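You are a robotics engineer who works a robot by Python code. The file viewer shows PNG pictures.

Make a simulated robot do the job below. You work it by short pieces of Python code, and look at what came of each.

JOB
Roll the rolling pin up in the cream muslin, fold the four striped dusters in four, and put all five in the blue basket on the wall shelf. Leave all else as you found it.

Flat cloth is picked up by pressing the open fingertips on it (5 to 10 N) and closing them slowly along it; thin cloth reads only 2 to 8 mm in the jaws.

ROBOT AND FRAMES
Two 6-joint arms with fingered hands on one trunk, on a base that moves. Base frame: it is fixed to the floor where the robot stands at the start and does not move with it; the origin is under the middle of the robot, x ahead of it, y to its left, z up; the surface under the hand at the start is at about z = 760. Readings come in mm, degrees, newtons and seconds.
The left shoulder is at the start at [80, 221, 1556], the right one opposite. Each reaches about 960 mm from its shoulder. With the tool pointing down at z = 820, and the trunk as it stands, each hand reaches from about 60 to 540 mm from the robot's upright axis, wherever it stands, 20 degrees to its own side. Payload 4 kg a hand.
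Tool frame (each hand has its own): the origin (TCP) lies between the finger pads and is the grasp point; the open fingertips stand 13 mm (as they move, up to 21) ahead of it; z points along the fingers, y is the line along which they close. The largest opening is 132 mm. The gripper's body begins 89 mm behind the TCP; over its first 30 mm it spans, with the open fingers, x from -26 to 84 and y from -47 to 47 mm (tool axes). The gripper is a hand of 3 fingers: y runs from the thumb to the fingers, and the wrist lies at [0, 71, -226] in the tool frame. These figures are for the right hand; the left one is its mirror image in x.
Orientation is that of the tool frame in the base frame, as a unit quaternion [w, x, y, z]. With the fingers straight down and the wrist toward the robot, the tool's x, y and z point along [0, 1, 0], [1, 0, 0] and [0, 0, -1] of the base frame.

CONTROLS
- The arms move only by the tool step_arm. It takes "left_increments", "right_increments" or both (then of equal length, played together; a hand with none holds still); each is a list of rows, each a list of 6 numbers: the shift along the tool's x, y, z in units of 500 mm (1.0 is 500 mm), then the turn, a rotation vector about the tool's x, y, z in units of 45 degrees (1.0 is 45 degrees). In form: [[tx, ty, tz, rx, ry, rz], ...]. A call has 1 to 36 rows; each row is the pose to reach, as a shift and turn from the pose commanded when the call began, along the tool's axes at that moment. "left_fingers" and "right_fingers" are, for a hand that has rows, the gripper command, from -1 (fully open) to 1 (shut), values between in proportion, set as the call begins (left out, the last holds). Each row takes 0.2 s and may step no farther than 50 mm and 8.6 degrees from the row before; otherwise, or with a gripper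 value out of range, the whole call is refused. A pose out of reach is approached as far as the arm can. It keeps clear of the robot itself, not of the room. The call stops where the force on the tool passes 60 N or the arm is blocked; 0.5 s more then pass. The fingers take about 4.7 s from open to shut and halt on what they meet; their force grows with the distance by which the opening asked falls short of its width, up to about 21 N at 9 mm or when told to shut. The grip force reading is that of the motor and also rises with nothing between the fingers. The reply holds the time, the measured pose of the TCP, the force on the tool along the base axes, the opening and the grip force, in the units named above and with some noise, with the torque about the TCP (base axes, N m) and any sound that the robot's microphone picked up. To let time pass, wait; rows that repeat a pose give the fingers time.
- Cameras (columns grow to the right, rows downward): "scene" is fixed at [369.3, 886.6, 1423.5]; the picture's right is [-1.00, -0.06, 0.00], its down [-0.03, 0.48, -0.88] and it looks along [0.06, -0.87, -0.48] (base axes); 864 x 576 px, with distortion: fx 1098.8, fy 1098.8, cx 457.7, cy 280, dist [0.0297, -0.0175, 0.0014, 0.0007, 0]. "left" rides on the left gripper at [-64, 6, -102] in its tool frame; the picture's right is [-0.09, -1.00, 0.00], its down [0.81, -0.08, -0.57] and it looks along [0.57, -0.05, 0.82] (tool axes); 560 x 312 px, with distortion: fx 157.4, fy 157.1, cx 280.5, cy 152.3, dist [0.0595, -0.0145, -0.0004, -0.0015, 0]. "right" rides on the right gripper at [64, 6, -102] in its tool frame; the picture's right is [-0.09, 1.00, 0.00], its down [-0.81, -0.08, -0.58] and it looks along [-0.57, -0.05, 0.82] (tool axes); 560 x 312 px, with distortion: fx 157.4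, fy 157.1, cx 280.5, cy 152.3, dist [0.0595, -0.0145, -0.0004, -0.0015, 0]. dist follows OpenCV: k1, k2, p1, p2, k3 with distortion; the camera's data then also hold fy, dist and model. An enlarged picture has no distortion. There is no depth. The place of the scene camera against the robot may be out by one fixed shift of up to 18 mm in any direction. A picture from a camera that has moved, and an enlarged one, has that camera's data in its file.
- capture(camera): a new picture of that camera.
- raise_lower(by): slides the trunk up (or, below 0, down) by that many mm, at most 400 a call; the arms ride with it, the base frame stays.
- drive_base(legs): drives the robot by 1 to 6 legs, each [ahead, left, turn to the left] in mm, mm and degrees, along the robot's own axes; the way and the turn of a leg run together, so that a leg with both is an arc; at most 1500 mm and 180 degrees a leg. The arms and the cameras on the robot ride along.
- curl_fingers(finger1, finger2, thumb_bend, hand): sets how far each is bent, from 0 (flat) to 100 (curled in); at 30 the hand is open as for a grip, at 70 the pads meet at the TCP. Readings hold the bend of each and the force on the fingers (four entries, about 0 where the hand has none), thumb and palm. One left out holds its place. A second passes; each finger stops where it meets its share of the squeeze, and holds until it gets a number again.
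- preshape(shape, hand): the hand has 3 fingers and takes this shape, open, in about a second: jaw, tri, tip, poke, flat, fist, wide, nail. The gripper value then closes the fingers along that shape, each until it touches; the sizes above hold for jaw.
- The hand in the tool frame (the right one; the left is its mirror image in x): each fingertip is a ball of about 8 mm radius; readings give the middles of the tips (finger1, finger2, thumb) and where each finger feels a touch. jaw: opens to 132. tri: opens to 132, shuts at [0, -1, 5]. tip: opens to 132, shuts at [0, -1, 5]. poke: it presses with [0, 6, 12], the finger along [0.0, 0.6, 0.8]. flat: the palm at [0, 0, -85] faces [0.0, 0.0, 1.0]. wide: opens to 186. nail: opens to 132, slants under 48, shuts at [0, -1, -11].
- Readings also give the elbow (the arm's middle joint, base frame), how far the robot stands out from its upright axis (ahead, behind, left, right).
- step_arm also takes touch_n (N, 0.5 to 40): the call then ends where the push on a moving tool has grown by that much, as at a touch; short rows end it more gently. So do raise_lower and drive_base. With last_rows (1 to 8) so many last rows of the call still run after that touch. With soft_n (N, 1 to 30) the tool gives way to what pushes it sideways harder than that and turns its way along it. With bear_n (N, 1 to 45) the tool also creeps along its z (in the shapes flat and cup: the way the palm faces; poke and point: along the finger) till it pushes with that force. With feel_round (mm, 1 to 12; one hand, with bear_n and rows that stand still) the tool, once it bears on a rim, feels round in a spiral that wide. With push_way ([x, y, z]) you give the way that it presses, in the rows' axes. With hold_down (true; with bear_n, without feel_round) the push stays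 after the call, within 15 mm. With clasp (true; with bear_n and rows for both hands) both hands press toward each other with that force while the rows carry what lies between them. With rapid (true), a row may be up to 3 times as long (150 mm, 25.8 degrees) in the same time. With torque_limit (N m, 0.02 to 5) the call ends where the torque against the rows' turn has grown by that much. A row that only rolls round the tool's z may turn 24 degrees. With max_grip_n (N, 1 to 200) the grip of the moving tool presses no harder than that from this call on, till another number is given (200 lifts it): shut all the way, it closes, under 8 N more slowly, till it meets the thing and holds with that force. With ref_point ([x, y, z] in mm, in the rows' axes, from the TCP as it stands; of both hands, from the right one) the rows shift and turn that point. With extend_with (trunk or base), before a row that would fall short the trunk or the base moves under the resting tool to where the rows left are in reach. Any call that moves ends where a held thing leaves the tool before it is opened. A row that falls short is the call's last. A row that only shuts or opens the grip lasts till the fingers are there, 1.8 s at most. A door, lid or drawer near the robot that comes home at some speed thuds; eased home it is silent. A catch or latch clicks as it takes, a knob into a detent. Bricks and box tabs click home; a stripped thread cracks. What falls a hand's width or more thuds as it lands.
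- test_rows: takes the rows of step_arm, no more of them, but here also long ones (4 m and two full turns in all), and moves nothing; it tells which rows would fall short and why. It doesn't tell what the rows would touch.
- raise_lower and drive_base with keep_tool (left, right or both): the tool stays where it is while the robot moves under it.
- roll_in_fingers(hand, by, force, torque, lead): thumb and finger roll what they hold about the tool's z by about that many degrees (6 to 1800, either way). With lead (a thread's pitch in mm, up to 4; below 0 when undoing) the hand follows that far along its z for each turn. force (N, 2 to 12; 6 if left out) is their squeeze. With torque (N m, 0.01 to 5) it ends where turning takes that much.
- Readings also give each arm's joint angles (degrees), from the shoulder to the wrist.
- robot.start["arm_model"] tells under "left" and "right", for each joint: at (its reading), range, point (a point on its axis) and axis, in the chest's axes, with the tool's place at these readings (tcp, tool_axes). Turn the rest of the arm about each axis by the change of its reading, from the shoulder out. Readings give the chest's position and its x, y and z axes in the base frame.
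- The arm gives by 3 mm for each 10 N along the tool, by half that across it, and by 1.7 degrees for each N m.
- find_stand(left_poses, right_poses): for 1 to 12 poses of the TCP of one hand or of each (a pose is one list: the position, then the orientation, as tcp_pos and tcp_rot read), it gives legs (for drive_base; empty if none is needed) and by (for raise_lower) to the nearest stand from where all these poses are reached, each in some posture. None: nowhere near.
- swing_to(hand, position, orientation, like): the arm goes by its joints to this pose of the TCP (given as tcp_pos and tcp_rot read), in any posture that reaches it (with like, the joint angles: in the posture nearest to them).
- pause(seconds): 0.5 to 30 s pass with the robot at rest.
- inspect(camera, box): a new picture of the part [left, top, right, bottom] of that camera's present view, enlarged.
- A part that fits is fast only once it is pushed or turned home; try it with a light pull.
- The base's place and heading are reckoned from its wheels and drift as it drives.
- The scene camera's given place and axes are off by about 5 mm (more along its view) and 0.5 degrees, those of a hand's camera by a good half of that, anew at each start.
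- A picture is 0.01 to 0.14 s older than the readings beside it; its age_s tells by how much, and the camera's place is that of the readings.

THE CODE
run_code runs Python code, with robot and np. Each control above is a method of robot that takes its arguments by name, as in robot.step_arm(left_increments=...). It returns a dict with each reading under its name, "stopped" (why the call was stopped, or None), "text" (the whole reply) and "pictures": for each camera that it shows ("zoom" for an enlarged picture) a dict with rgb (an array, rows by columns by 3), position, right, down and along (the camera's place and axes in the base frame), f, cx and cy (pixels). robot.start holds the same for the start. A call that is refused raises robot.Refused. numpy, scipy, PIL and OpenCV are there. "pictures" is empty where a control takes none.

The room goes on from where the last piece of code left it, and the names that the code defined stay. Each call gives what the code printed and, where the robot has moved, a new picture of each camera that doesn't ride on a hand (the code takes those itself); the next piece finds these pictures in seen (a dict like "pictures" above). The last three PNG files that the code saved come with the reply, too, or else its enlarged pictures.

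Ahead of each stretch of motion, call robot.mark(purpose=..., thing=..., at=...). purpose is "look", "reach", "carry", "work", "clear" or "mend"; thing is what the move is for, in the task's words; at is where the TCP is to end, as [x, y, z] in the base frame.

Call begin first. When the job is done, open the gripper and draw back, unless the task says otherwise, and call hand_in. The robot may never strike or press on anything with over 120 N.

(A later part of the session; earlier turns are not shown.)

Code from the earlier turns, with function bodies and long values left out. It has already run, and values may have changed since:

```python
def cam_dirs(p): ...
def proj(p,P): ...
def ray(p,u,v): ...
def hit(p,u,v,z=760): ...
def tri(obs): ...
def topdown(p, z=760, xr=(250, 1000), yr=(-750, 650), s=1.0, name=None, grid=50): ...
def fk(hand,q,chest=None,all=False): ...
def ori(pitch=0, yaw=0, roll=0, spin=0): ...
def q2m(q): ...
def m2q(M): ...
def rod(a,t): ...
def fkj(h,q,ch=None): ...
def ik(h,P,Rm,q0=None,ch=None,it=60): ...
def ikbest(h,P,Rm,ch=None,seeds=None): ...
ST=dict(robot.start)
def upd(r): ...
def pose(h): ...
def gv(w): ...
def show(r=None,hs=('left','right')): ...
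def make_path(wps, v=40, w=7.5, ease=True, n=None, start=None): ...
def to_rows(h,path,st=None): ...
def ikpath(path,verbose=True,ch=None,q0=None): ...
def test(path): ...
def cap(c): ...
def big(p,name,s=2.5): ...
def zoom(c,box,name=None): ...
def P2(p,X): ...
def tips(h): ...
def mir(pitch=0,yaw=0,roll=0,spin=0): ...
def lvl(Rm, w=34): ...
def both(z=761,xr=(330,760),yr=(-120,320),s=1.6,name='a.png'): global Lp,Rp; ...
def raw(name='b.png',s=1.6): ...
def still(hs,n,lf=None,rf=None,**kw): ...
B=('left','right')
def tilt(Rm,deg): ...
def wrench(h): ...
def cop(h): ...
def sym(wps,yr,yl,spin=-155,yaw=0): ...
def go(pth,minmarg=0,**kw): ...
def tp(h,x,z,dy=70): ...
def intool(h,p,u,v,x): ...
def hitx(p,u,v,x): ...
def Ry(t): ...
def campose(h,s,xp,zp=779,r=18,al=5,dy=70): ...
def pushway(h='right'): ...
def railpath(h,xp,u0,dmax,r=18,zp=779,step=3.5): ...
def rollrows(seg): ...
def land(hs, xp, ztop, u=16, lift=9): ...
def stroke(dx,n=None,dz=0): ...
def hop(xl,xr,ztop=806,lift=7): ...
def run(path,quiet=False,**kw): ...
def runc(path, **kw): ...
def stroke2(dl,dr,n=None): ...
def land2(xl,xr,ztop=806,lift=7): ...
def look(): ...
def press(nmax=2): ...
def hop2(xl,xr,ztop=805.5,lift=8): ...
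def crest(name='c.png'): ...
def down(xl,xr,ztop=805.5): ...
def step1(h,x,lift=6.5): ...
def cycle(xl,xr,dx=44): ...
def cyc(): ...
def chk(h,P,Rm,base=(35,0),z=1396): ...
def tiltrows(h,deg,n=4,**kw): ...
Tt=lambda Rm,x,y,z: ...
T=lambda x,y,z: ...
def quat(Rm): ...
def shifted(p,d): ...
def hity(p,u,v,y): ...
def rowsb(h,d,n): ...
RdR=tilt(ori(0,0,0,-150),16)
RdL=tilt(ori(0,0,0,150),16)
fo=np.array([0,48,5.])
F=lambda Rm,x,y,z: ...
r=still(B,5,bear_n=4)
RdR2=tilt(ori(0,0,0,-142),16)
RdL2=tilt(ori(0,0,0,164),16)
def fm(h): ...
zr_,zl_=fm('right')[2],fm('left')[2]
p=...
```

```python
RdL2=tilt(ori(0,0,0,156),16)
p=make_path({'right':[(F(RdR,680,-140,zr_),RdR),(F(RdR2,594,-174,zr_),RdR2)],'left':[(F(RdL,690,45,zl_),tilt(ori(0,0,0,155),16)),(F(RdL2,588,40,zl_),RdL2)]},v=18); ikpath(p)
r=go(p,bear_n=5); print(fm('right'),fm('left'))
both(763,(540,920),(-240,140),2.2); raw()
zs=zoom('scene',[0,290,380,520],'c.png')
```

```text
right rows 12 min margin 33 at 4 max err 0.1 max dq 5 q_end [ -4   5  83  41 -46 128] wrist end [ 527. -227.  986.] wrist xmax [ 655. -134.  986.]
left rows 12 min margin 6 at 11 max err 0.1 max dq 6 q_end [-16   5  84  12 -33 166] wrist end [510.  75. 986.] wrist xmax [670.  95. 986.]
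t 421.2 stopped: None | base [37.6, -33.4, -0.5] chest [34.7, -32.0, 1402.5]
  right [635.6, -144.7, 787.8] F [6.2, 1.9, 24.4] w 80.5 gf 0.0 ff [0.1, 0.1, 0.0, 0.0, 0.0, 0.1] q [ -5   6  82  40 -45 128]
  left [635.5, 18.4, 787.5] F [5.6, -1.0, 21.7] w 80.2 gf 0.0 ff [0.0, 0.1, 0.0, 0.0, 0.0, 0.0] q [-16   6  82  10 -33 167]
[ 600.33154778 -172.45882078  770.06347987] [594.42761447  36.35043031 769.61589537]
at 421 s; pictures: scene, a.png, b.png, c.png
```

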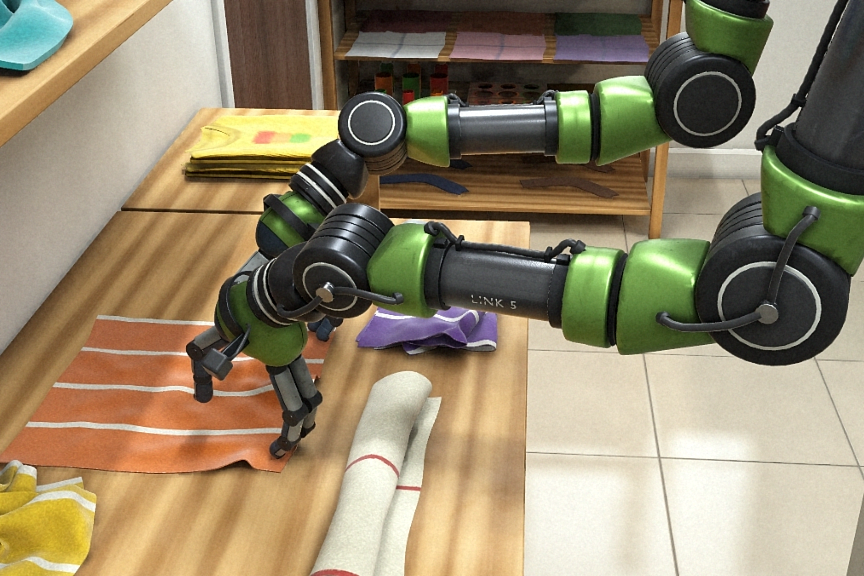

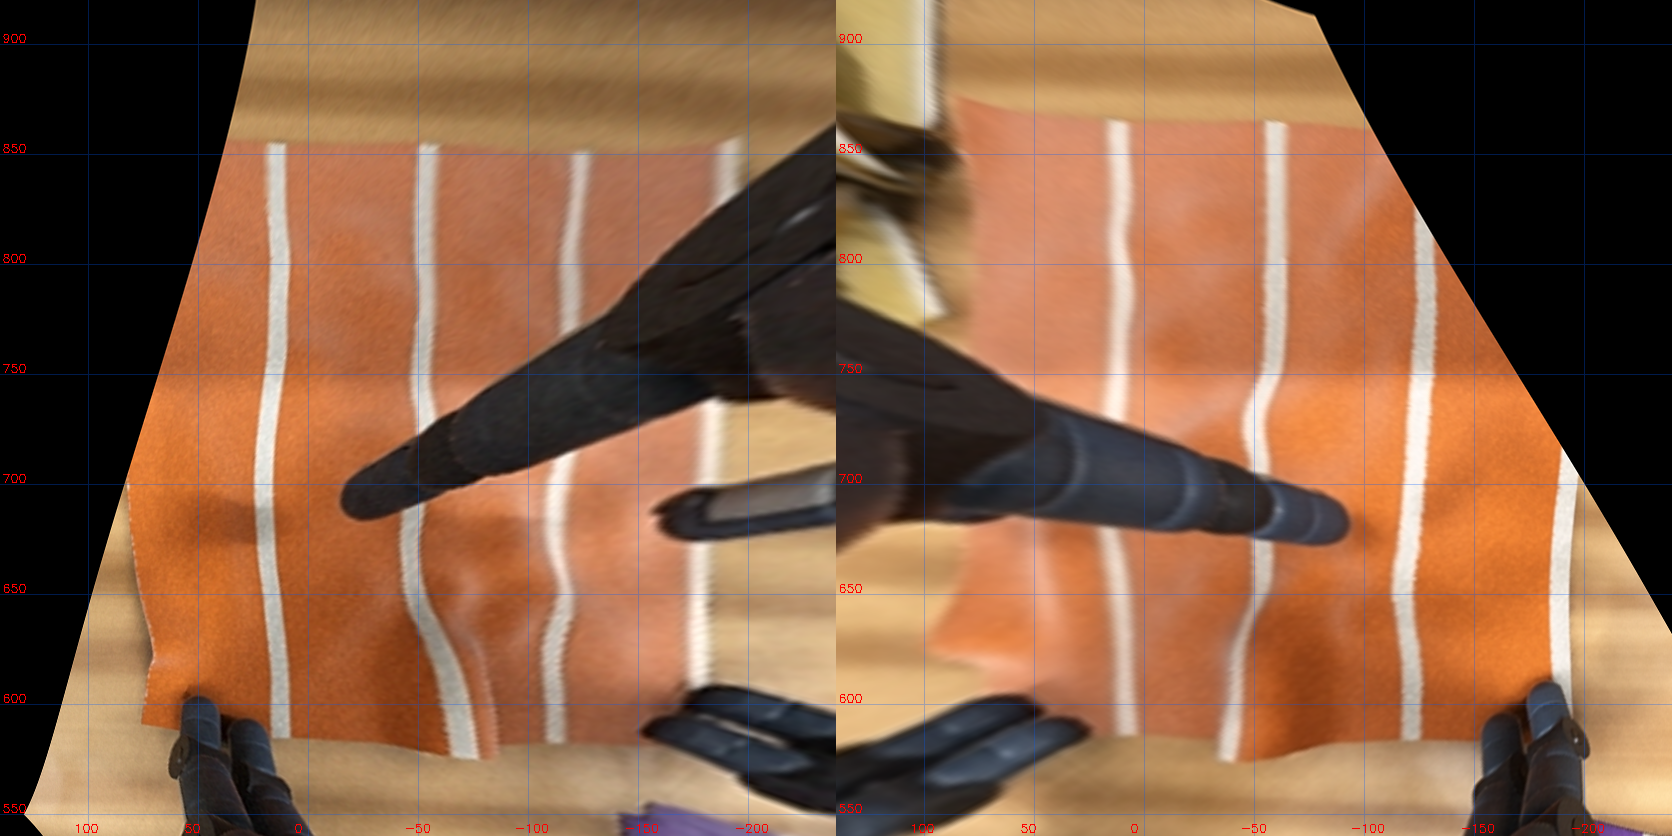

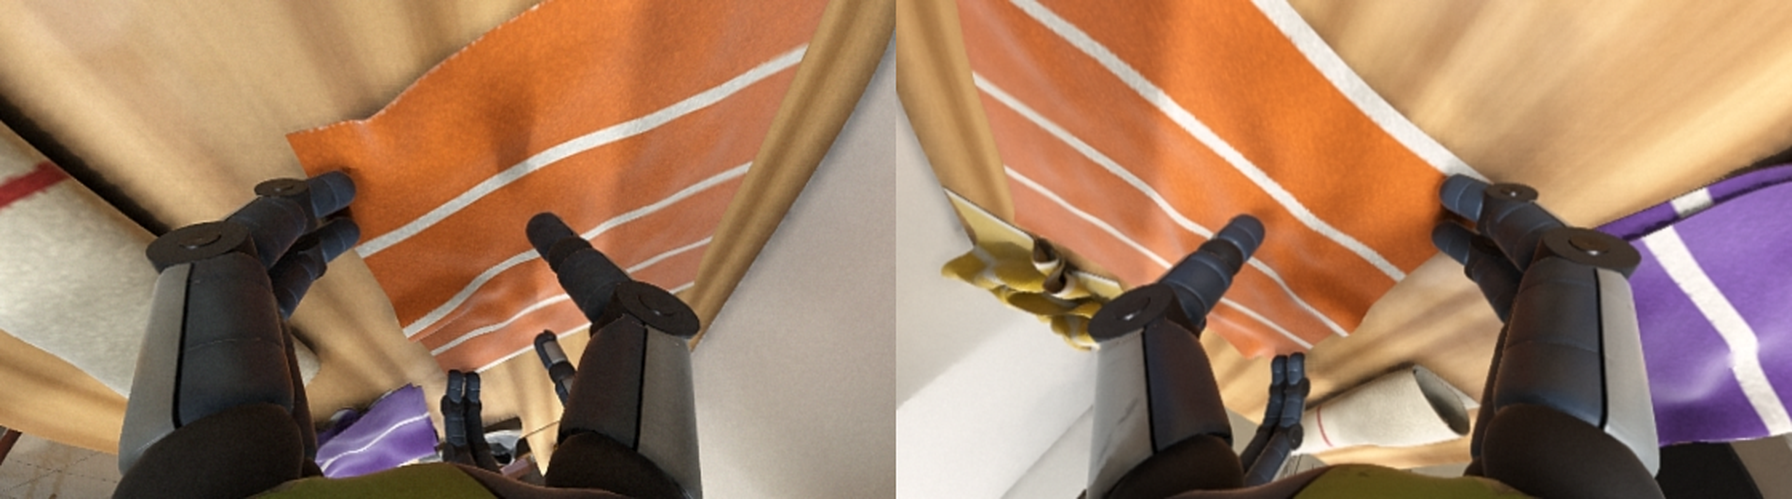

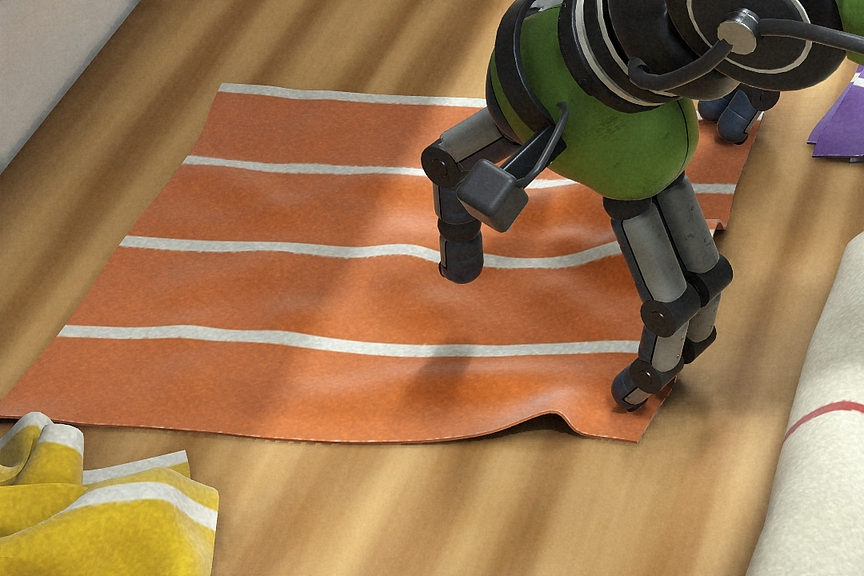

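```python
robot.mark(purpose='reach',thing='orange striped duster',at=[720,-170,776])
RmR=tilt(ori(0,0,0,-164),-0.2); RmL=tilt(ori(0,0,0,161),-0.2)
p=make_path({'right':[((640,-148,815),tilt(ori(0,0,0,-144),14)),((718,-170,808),RmR)],'left':[((640,22,815),tilt(ori(0,0,0,155),14)),((722,57,808),RmL)]},v=[14,24]); ikpath(p)
r=go(p,lf=44,rf=44)
both(763,(540,920),(-240,140),2.2)
```

```text
right rows 8 min margin 4 at 7 max err 0.1 max dq 9 q_end [ -7  27  60   8 -48 168] wrist end [ 651. -189. 1034.] wrist xmax [ 651. -189. 1034.]
left rows 8 min margin 2 at 5 max err 0.1 max dq 8 q_end [-11  29  57   7 -47 169] wrist end [ 656.   80. 1034.] wrist xmax [ 656.   80. 1034.]
t 424.2 stopped: None | base [37.5, -33.3, -0.4] chest [39.7, -32.4, 1402.3]
  right [713.1, -170.5, 796.1] F [-0.7, 0.4, 0.4] w 43.6 gf 0.0 ff [0.0, 0.0, 0.1, 0.0, 0.0, 0.1] q [ -7  25  62   9 -48 167]
  left [718.0, 57.3, 795.5] F [0.5, 0.4, -0.7] w 44.5 gf 0.0 ff [0.1, 0.1, 0.0, 0.0, 0.0, 0.0] q [-11  27  59   7 -46 169]
at 424 s; pictures: scene, a.png
```

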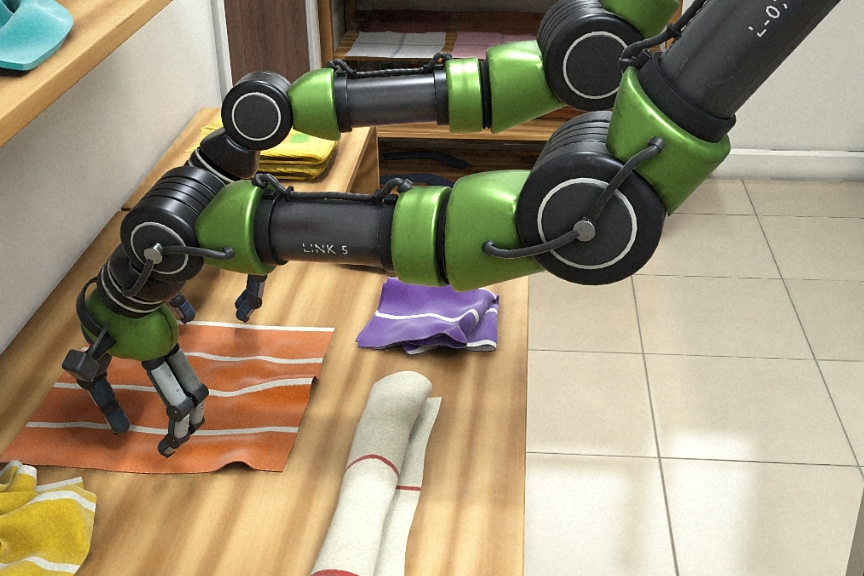

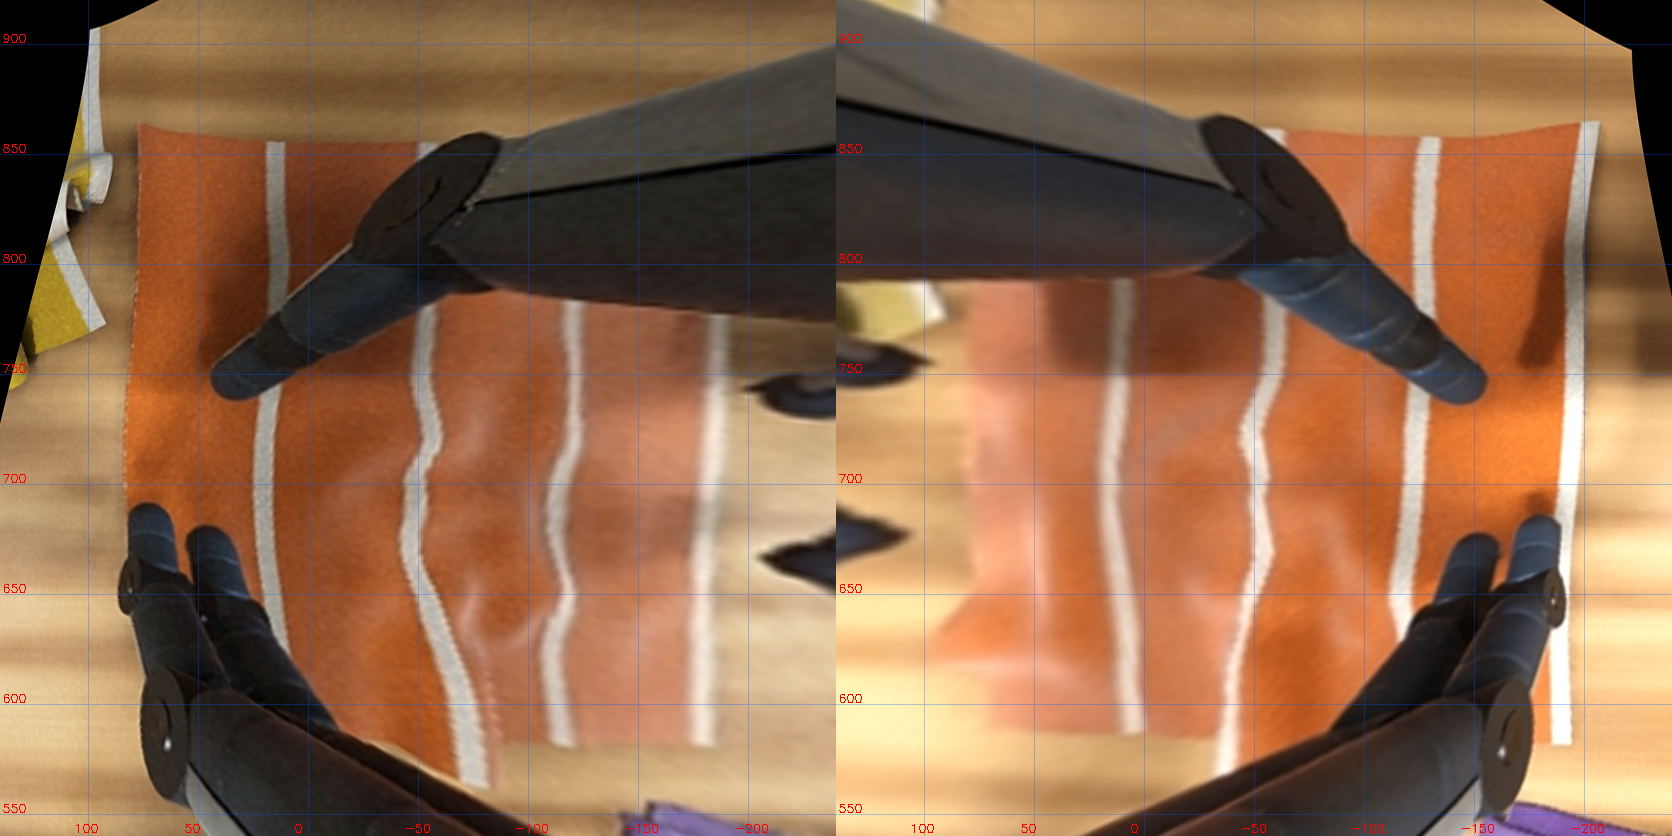

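```python
p=make_path({'right':[((722.5,-171,785),RmR),((722.5,-171,776.5),RmR)],'left':[((723,57,785),RmL),((723,57,776.5),RmL)]},v=10,ease=False)
r=go(p,quiet=True); Z0={h:wrench(h) for h in B}
r=still(B,5,bear_n=9); cs={h:cop(h) for h in B}; print(cs)
def balance(hs,cs,target=-3,bear=9):
    d={h:float(np.clip(-(cs[h]['y']-target)/40,-1.2,1.2)) for h in hs}
    if max(abs(cs[h]['y']-target) for h in hs)<13: return cs
    r=upd(robot.step_arm(**{h+'_increments':[[0,0,0,d[h]/45*min(1,(i+1)/2),0,0] for i in range(3)] for h in hs},bear_n=bear))
    cs={h:cop(h) for h in hs}; print('tilted',d,cs); return cs
cs=balance(B,cs)
if max(abs(cs[h]['y']+3) for h in B)<18:
    r=still(B,7,lf=0,rf=0,bear_n=9); print(ST['left_fingertips'],ST['right_fingertips'])
both(763,(540,920),(-240,140),2.2); raw()
```

```text
t 426.7 stopped: None | base [37.5, -33.3, -0.4] chest [36.4, -32.2, 1402.4]
  left [723.9, 56.8, 774.8] F [-2.0, 0.6, 10.4] w 43.4 gf 0.0 ff [0.1, 0.0, 0.0, 0.0, 0.1, 0.0] q [-11  30  50   7 -41 168]
  right [722.9, -170.6, 774.9] F [-0.8, 0.1, 9.6] w 44.9 gf 0.1 ff [0.0, 0.1, 0.0, 0.0, 0.0, 0.1] q [ -7  28  53   9 -42 166]
{'left': {'f': array([  0.4,   2.4, -10.7]), 'm': array([-0.131, -0.071, -0.02 ]), 'y': np.float64(9.3), 'x': np.float64(-7.1)}, 'right': {'f': array([-0. ,  0.8, -9.1]), 'm': array([-0.31 , -0.005,  0.01 ]), 'y': np.float64(33.0), 'x': np.float64(-0.5)}}
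tilted {'left': -0.3075, 'right': -0.9} {'left': {'f': array([ 0.7,  1.5, -8.9]), 'm': array([-0.035, -0.009, -0.   ]), 'y': np.float64(1.7), 'x': np.float64(-2.1)}, 'right': {'f': array([-0. ,  0.9, -6.5]), 'm': array([-0.033, -0.03 , -0.01 ]), 'y': np.float64(3.2), 'x': np.float64(-4.5)}}
t 432.0 stopped: None | base [37.5, -33.4, -0.5] chest [37.3, -32.2, 1402.4]
  left [724.4, 56.1, 774.0] F [1.3, -1.0, 8.5] w 0.0 gf 20.9 ff [0.0, 0.1, 0.0, 0.0, 0.0, 0.1] q [-11  30  50   8 -41 168]
  right [724.7, -169.5, 775.5] F [0.7, 2.2, 9.3] w 0.0 gf 20.4 ff [0.0, 0.0, 0.0, 0.0, 4.3, 0.1] q [ -7  29  52   9 -42 166]
[[-11.7, 2.1, 3.9], [12.3, 2.2, 3.8], [-0.3, -10.3, 3.3]] [[11.8, 3.5, 5.8], [-11.4, 5.5, 4.7], [-0.1, -11.9, 4.7]]
at 432 s; pictures: scene, a.png, b.png
```

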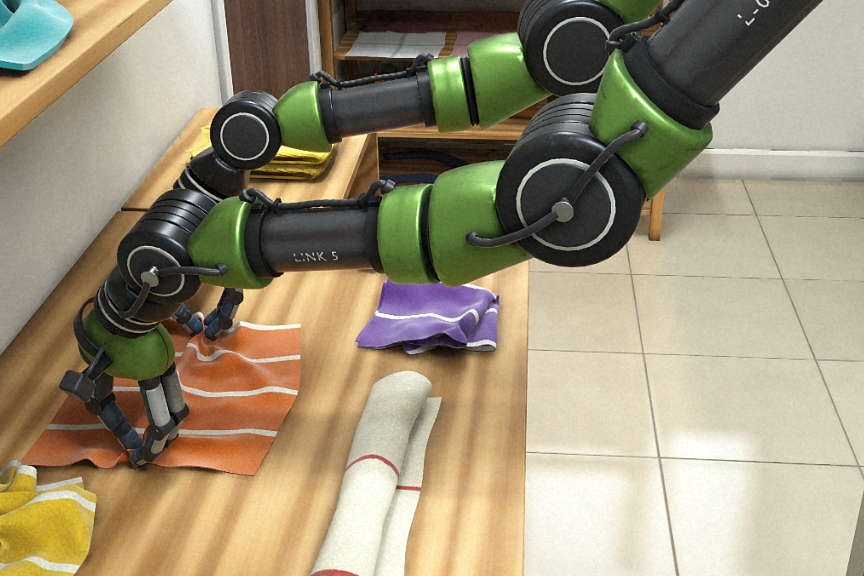

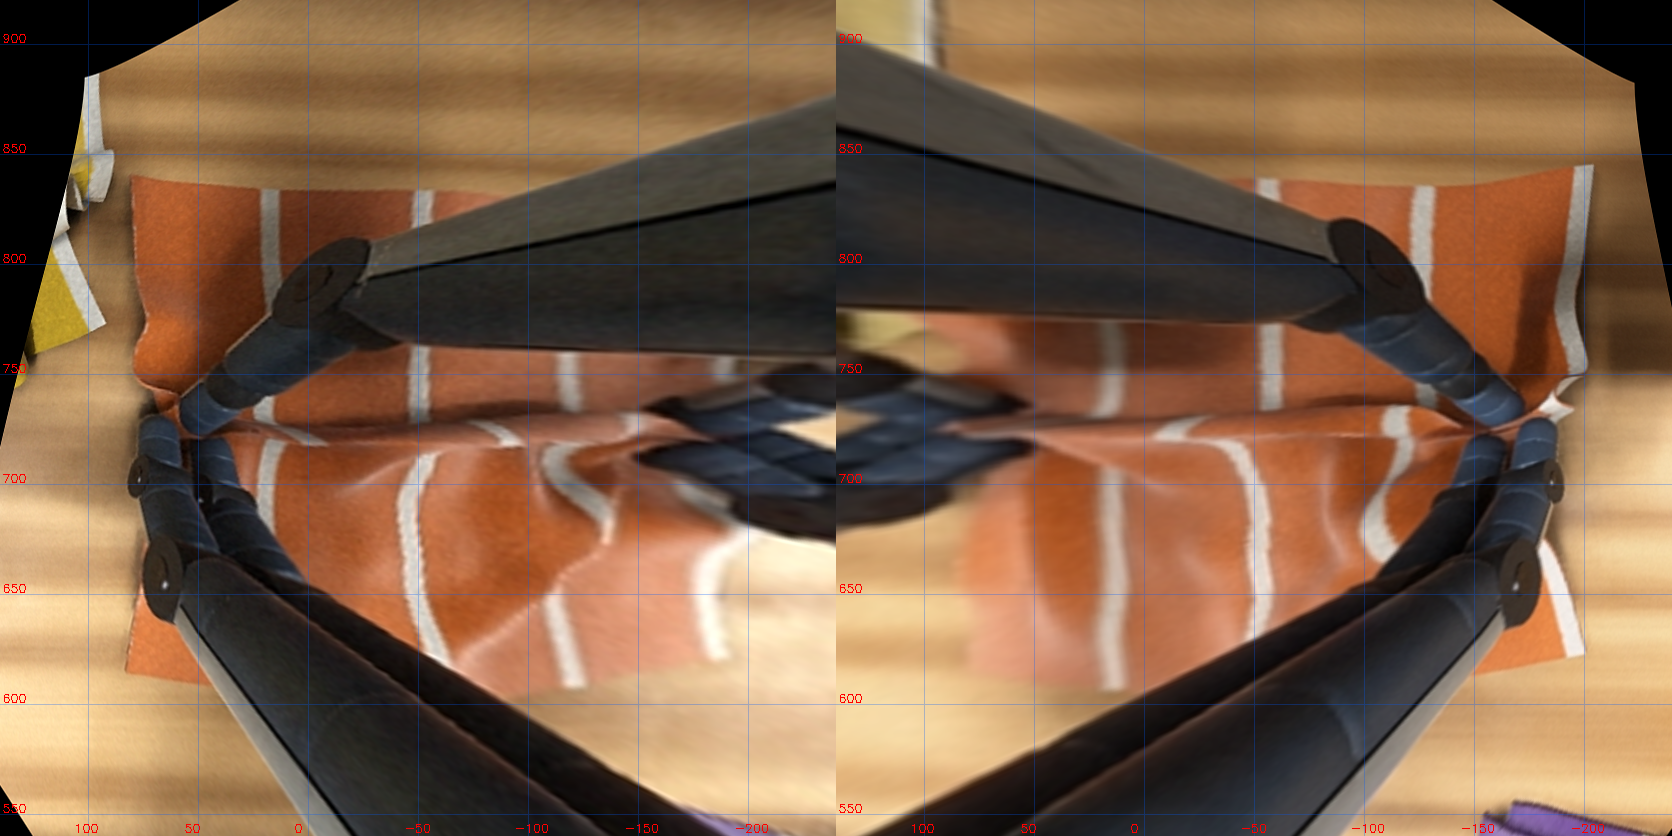

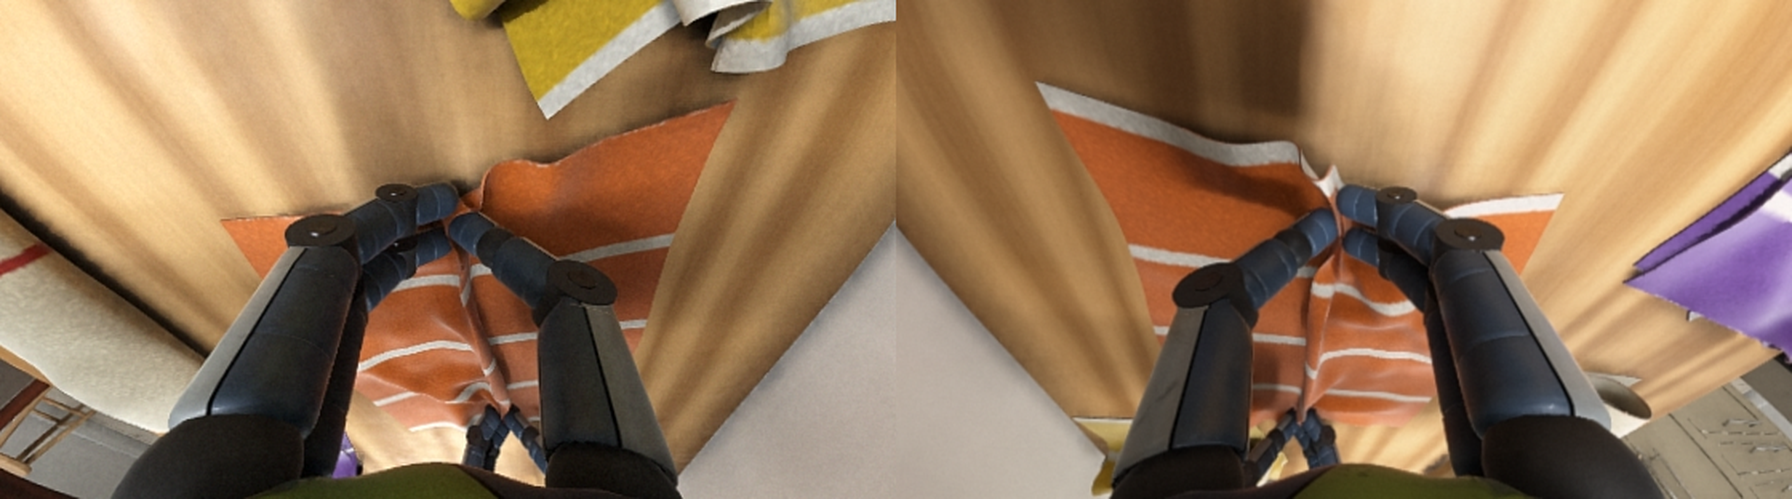

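```python
zl=zoom('left',[235,90,335,170],'a.png'); zr=zoom('right',[225,90,325,170],'b.png'); zs=zoom('scene',[80,420,190,490],'c.png')
```

```text
at 433 s; pictures: a.png, b.png, c.png
```

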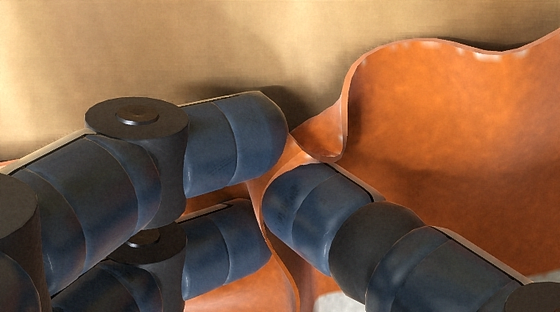

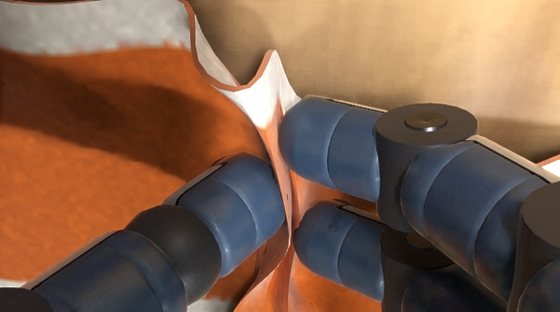

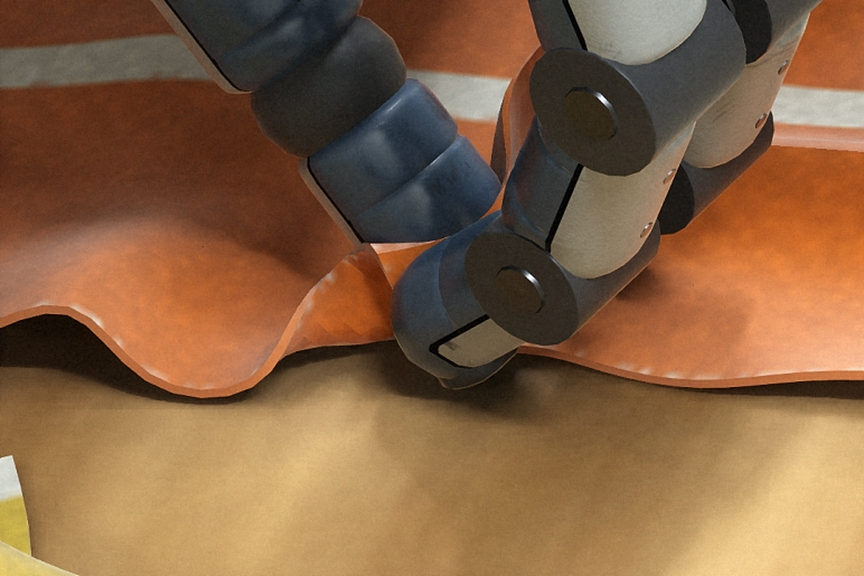

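```python
robot.mark(purpose='work',thing='orange striped duster',at=[750,-150,900])
RRh=ori(15,0,0,-156); RLh=ori(15,0,0,156)
p=make_path({'right':[((726,-166,800),ori(1,0,0,-163)),((750,-150,903),RRh)],'left':[((726,54,800),ori(1,0,0,160)),((750,70,903),RLh)]},v=[10,22]); ikpath(p)
r=runc(p); show(r)
both(761,(600,880),(-220,140),2.3); raw()
zs=zoom('scene',[0,250,330,500],'c.png')
```

```text
right rows 10 min margin 6 at 2 max err 0.1 max dq 5 q_end [ -9  23  79  12 -49 159] wrist end [ 629. -179. 1104.] wrist xmax [ 658. -190. 1003.]
left rows 10 min margin 4 at 1 max err 0.1 max dq 5 q_end [-10  23  79  10 -48 161] wrist end [ 629.   99. 1104.] wrist xmax [ 658.   79. 1002.]
t 435.9 stopped: None | base [37.5, -33.3, -0.4] chest [39.6, -32.3, 1402.3]
  left [748.6, 70.7, 897.7] F [0.0, -0.1, 0.0] w 0.0 gf 20.9 ff [0.0, 0.1, 0.0, 0.1, 0.0, 0.1] q [-10  22  80   9 -49 161]
  right [748.9, -150.1, 897.1] F [0.3, -0.4, 0.0] w 0.0 gf 20.8 ff [0.0, 0.1, 0.0, 0.1, 0.0, 0.0] q [ -9  22  80  11 -49 159]
at 437 s; pictures: scene, a.png, b.png, c.png
```

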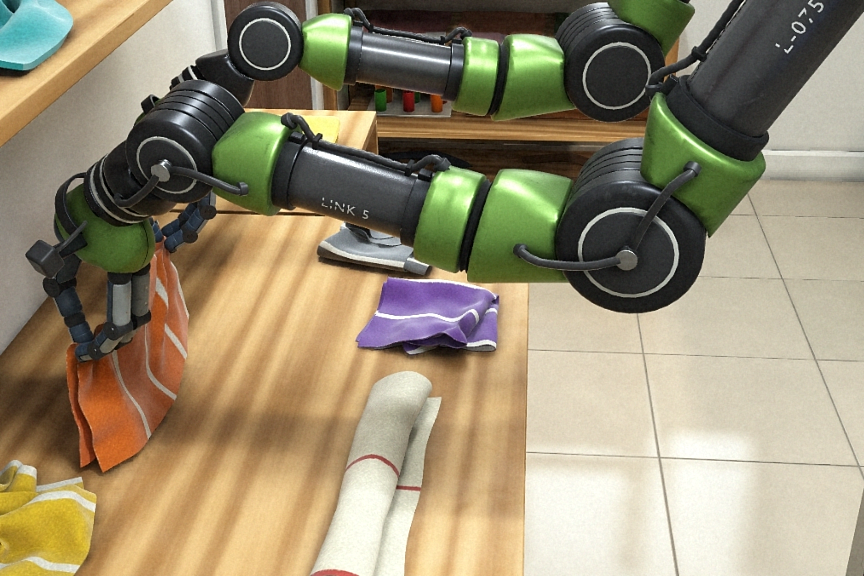

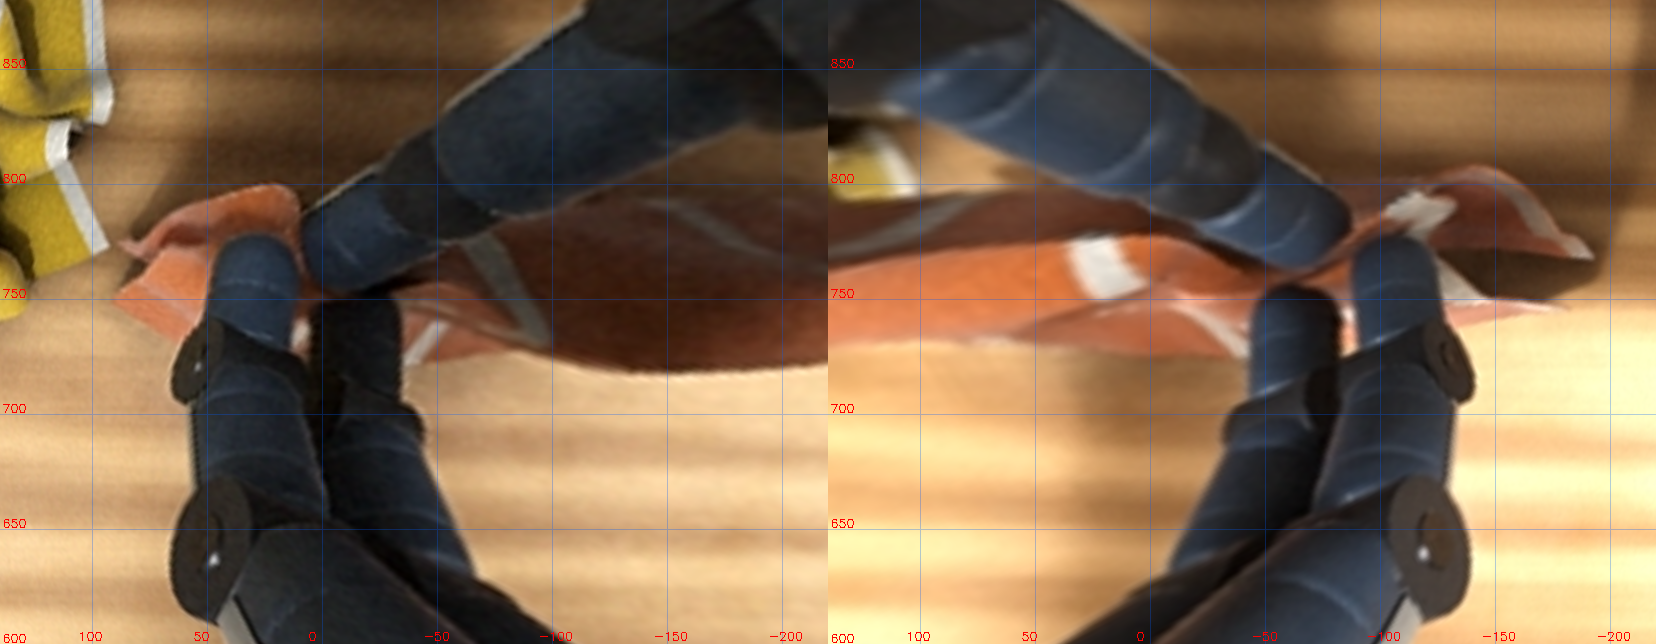

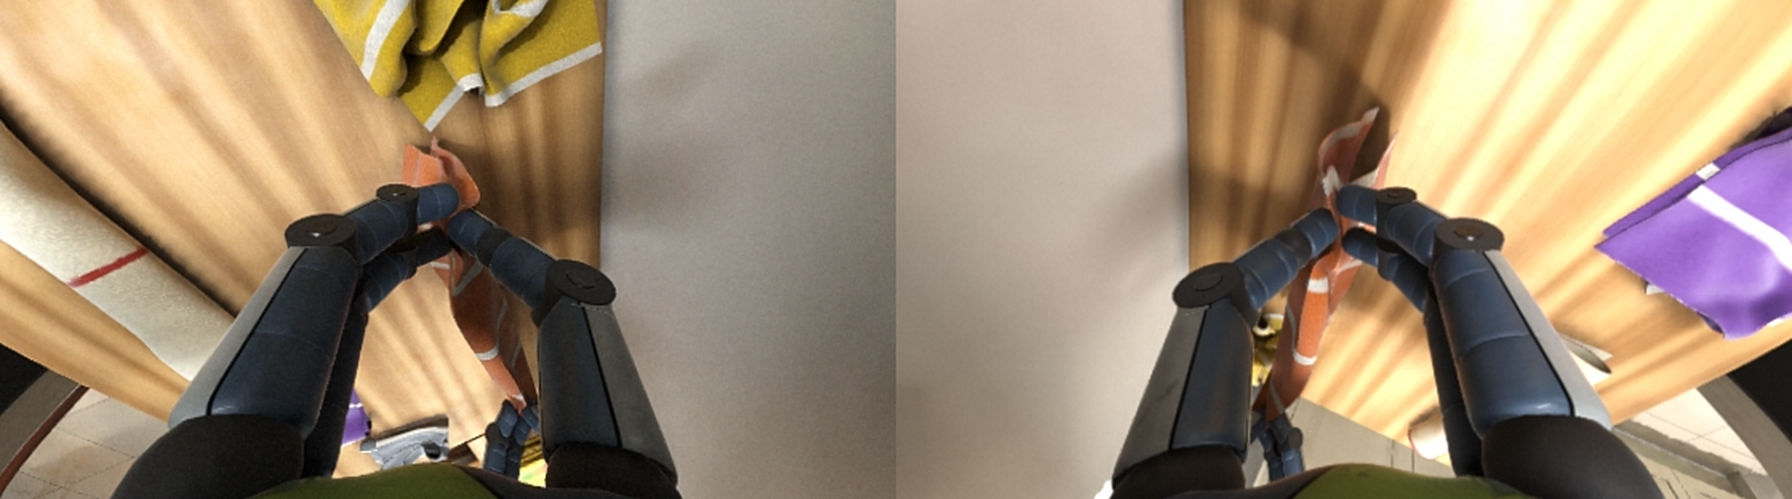

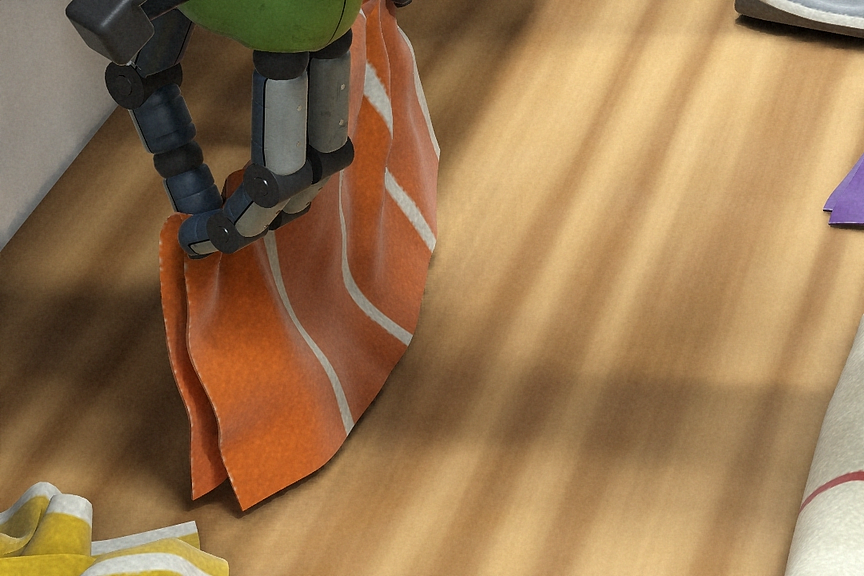

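```python
robot.mark(purpose='work',thing='orange striped duster',at=[578,-148,790])
RRl=ori(8,0,0,-152); RLl=ori(8,0,0,152)
wp=[(747,910),(722,893),(680,868),(625,828),(578,790)]
p=make_path({'right':[((x,-148,z),R_) for (x,z),R_ in zip(wp,(RRh,RRh,RRh,ori(12,0,0,-154),RRl))],'left':[((x,75,z),R_) for (x,z),R_ in zip(wp,(RLh,RLh,RLh,ori(12,0,0,154),RLl))]},v=[9,18,22,22,18]); ikpath(p)
r=runc(p); show(r)
both(763,(520,780),(-220,140),2.3); raw()
zs=zoom('scene',[80,290,400,520],'c.png')
```

```text
right rows 14 min margin 12 at 5 max err 0.1 max dq 3 q_end [-11   0  93  13 -47 157] wrist end [ 485. -181. 1005.] wrist xmax [ 629. -177. 1105.]
left rows 14 min margin 10 at 5 max err 0.1 max dq 3 q_end [-12  -1  93  12 -47 158] wrist end [ 485.  108. 1005.] wrist xmax [ 629.  100. 1105.]
t 440.6 stopped: None | base [37.5, -33.3, -0.4] chest [37.8, -32.3, 1402.4]
  left [578.7, 75.3, 789.2] F [0.3, -0.4, -0.1] w 0.0 gf 20.4 ff [0.1, 0.0, 0.1, 0.1, 0.0, 0.0] q [-12  -1  94  12 -46 158]
  right [578.2, -148.9, 790.0] F [0.4, 0.1, 0.4] w 0.0 gf 21.2 ff [0.0, 0.0, 0.0, 0.0, 0.1, 0.1] q [-11  -1  94  14 -47 156]
at 442 s; pictures: scene, a.png, b.png, c.png
```

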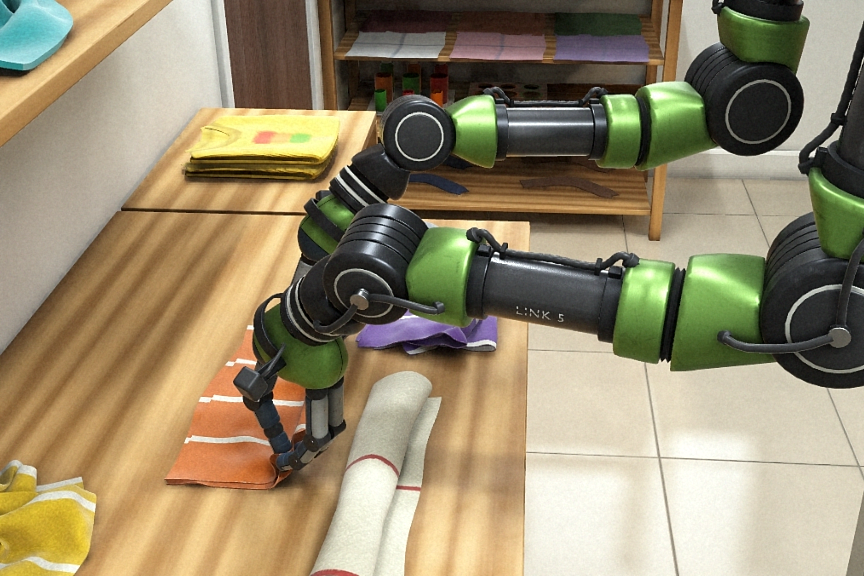

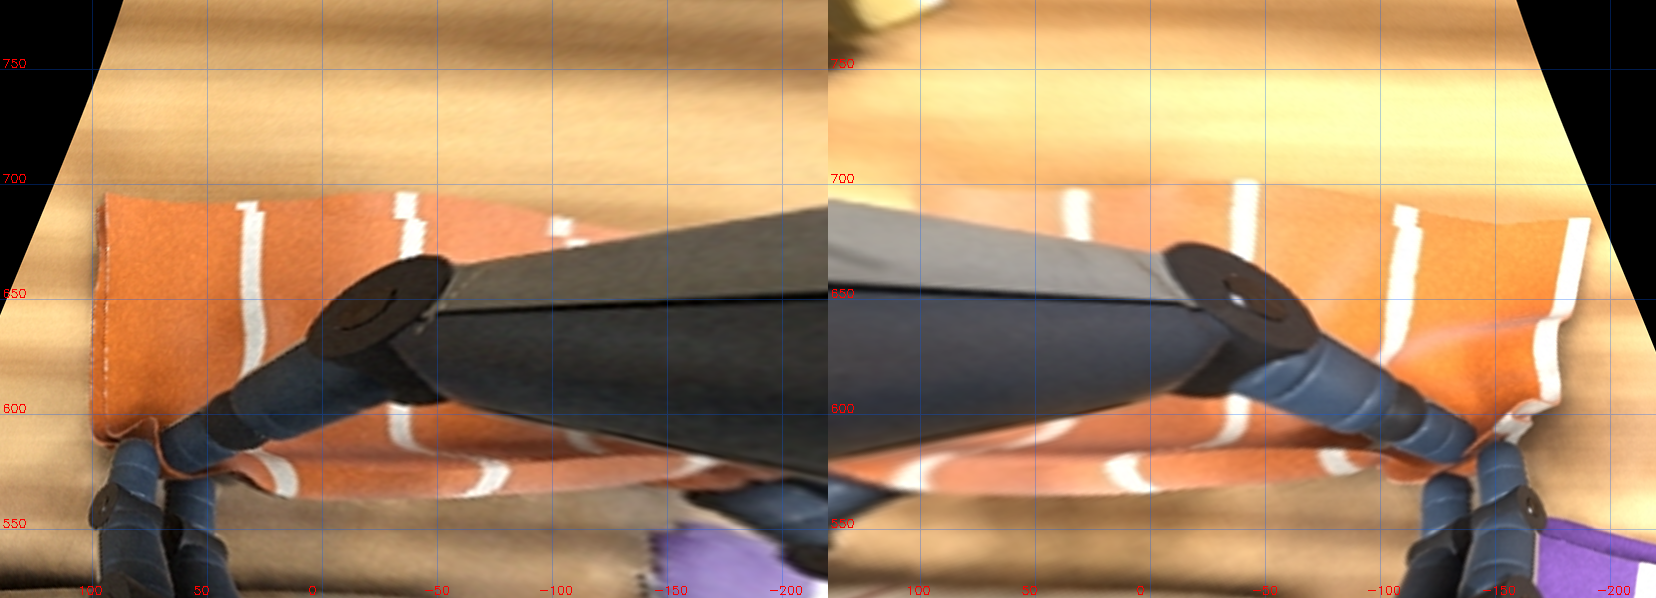

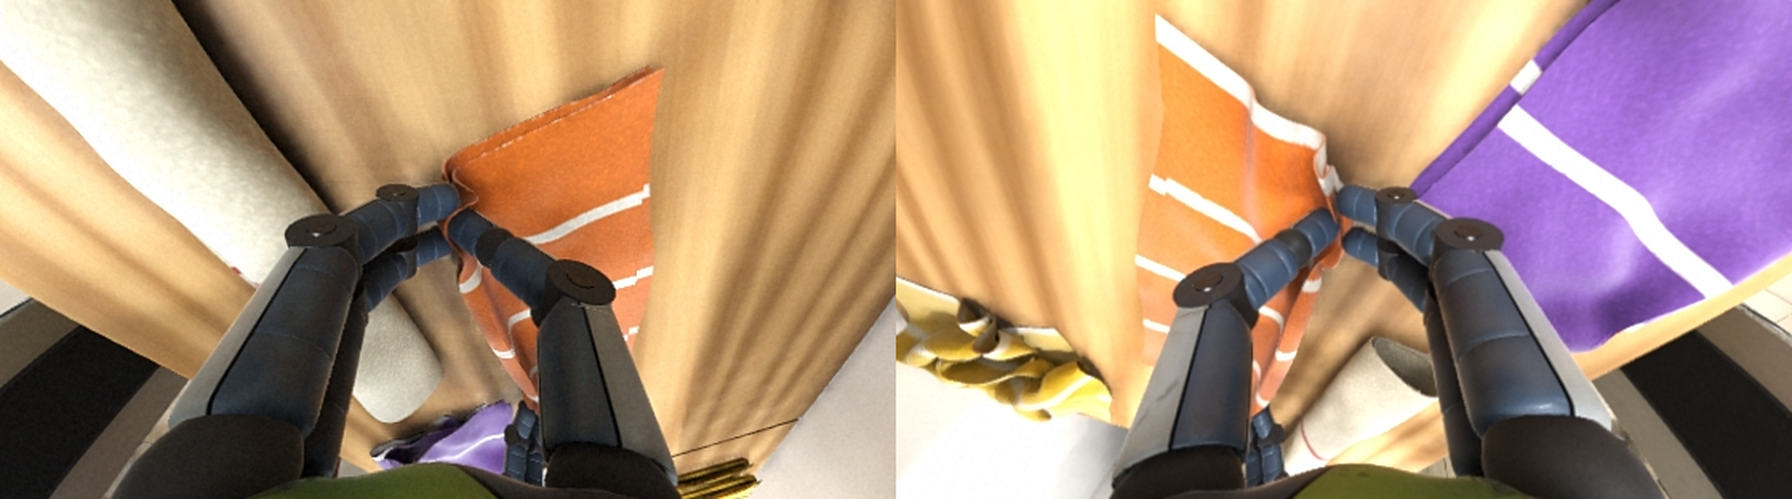

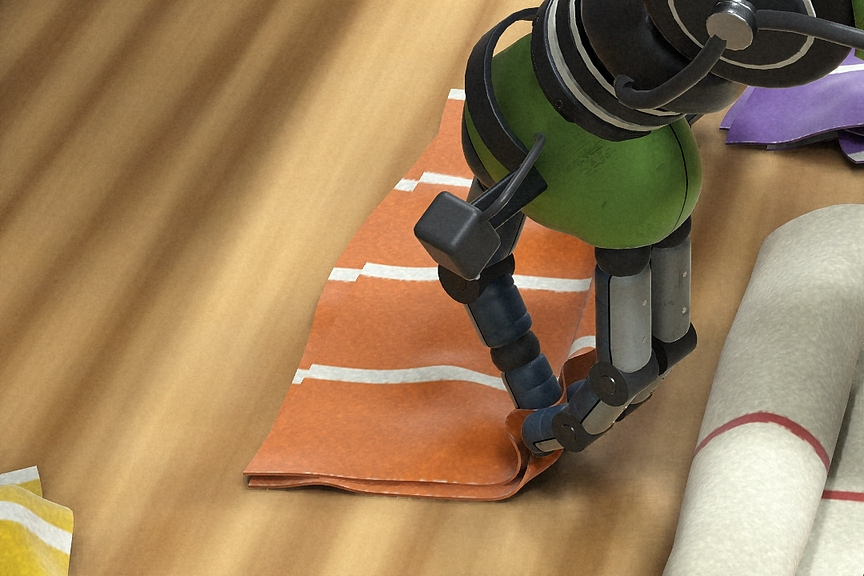

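```python
robot.mark(purpose='clear',thing='orange striped duster',at=[578,-148,830])
p=make_path({'right':[((578,-148,794),RRl),((576,-148,830),RRl)],'left':[((578,75,794),RLl),((576,75,830),RLl)]},v=[1.6,14],ease=False)
r=go(p,lf=22,rf=22,quiet=True)
robot.mark(purpose='reach',thing='orange striped duster',at=[625,-42,776])
RM=tilt(ori(0,0,0,-90),0.1)
p=make_path({'right':[((605,-95,832),ori(4,0,0,-120)),((625,-42,815),RM)],'left':[((605,150,858),ori(5,0,0,150)),((635,215,862),ori(0,0,0,148))]},v=30); ikpath(p)
r=go(p,rf=44,lf=80)
both(765,(520,760),(-220,130),2.4)
zs=zoom('scene',[130,300,400,510],'c.png')
```

```text
right rows 11 min margin 16 at 0 max err 0.0 max dq 7 q_end [-16  24  66  39 -80 102] wrist end [ 625. -113. 1040.] wrist xmax [ 625. -113. 1040.]
left rows 11 min margin 13 at 0 max err 0.1 max dq 3 q_end [  8  13  90  26 -72 139] wrist end [ 575.  253. 1088.] wrist xmax [ 575.  253. 1088.]
t 446.4 stopped: None | base [37.5, -33.3, -0.4] chest [39.2, -31.5, 1402.3]
  right [626.3, -41.5, 815.6] F [-0.4, 0.3, 0.5] w 43.0 gf 0.0 ff [0.0, 0.1, 0.1, 0.1, 0.0, 0.0] q [-16  24  67  39 -81 103]
  left [635.4, 215.4, 861.2] F [0.2, -0.1, -0.8] w 80.7 gf 0.1 ff [0.1, 0.0, 0.0, 0.0, 0.0, 0.0] q [  8  13  91  26 -73 139]
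at 446 s; pictures: scene, a.png, c.png
```

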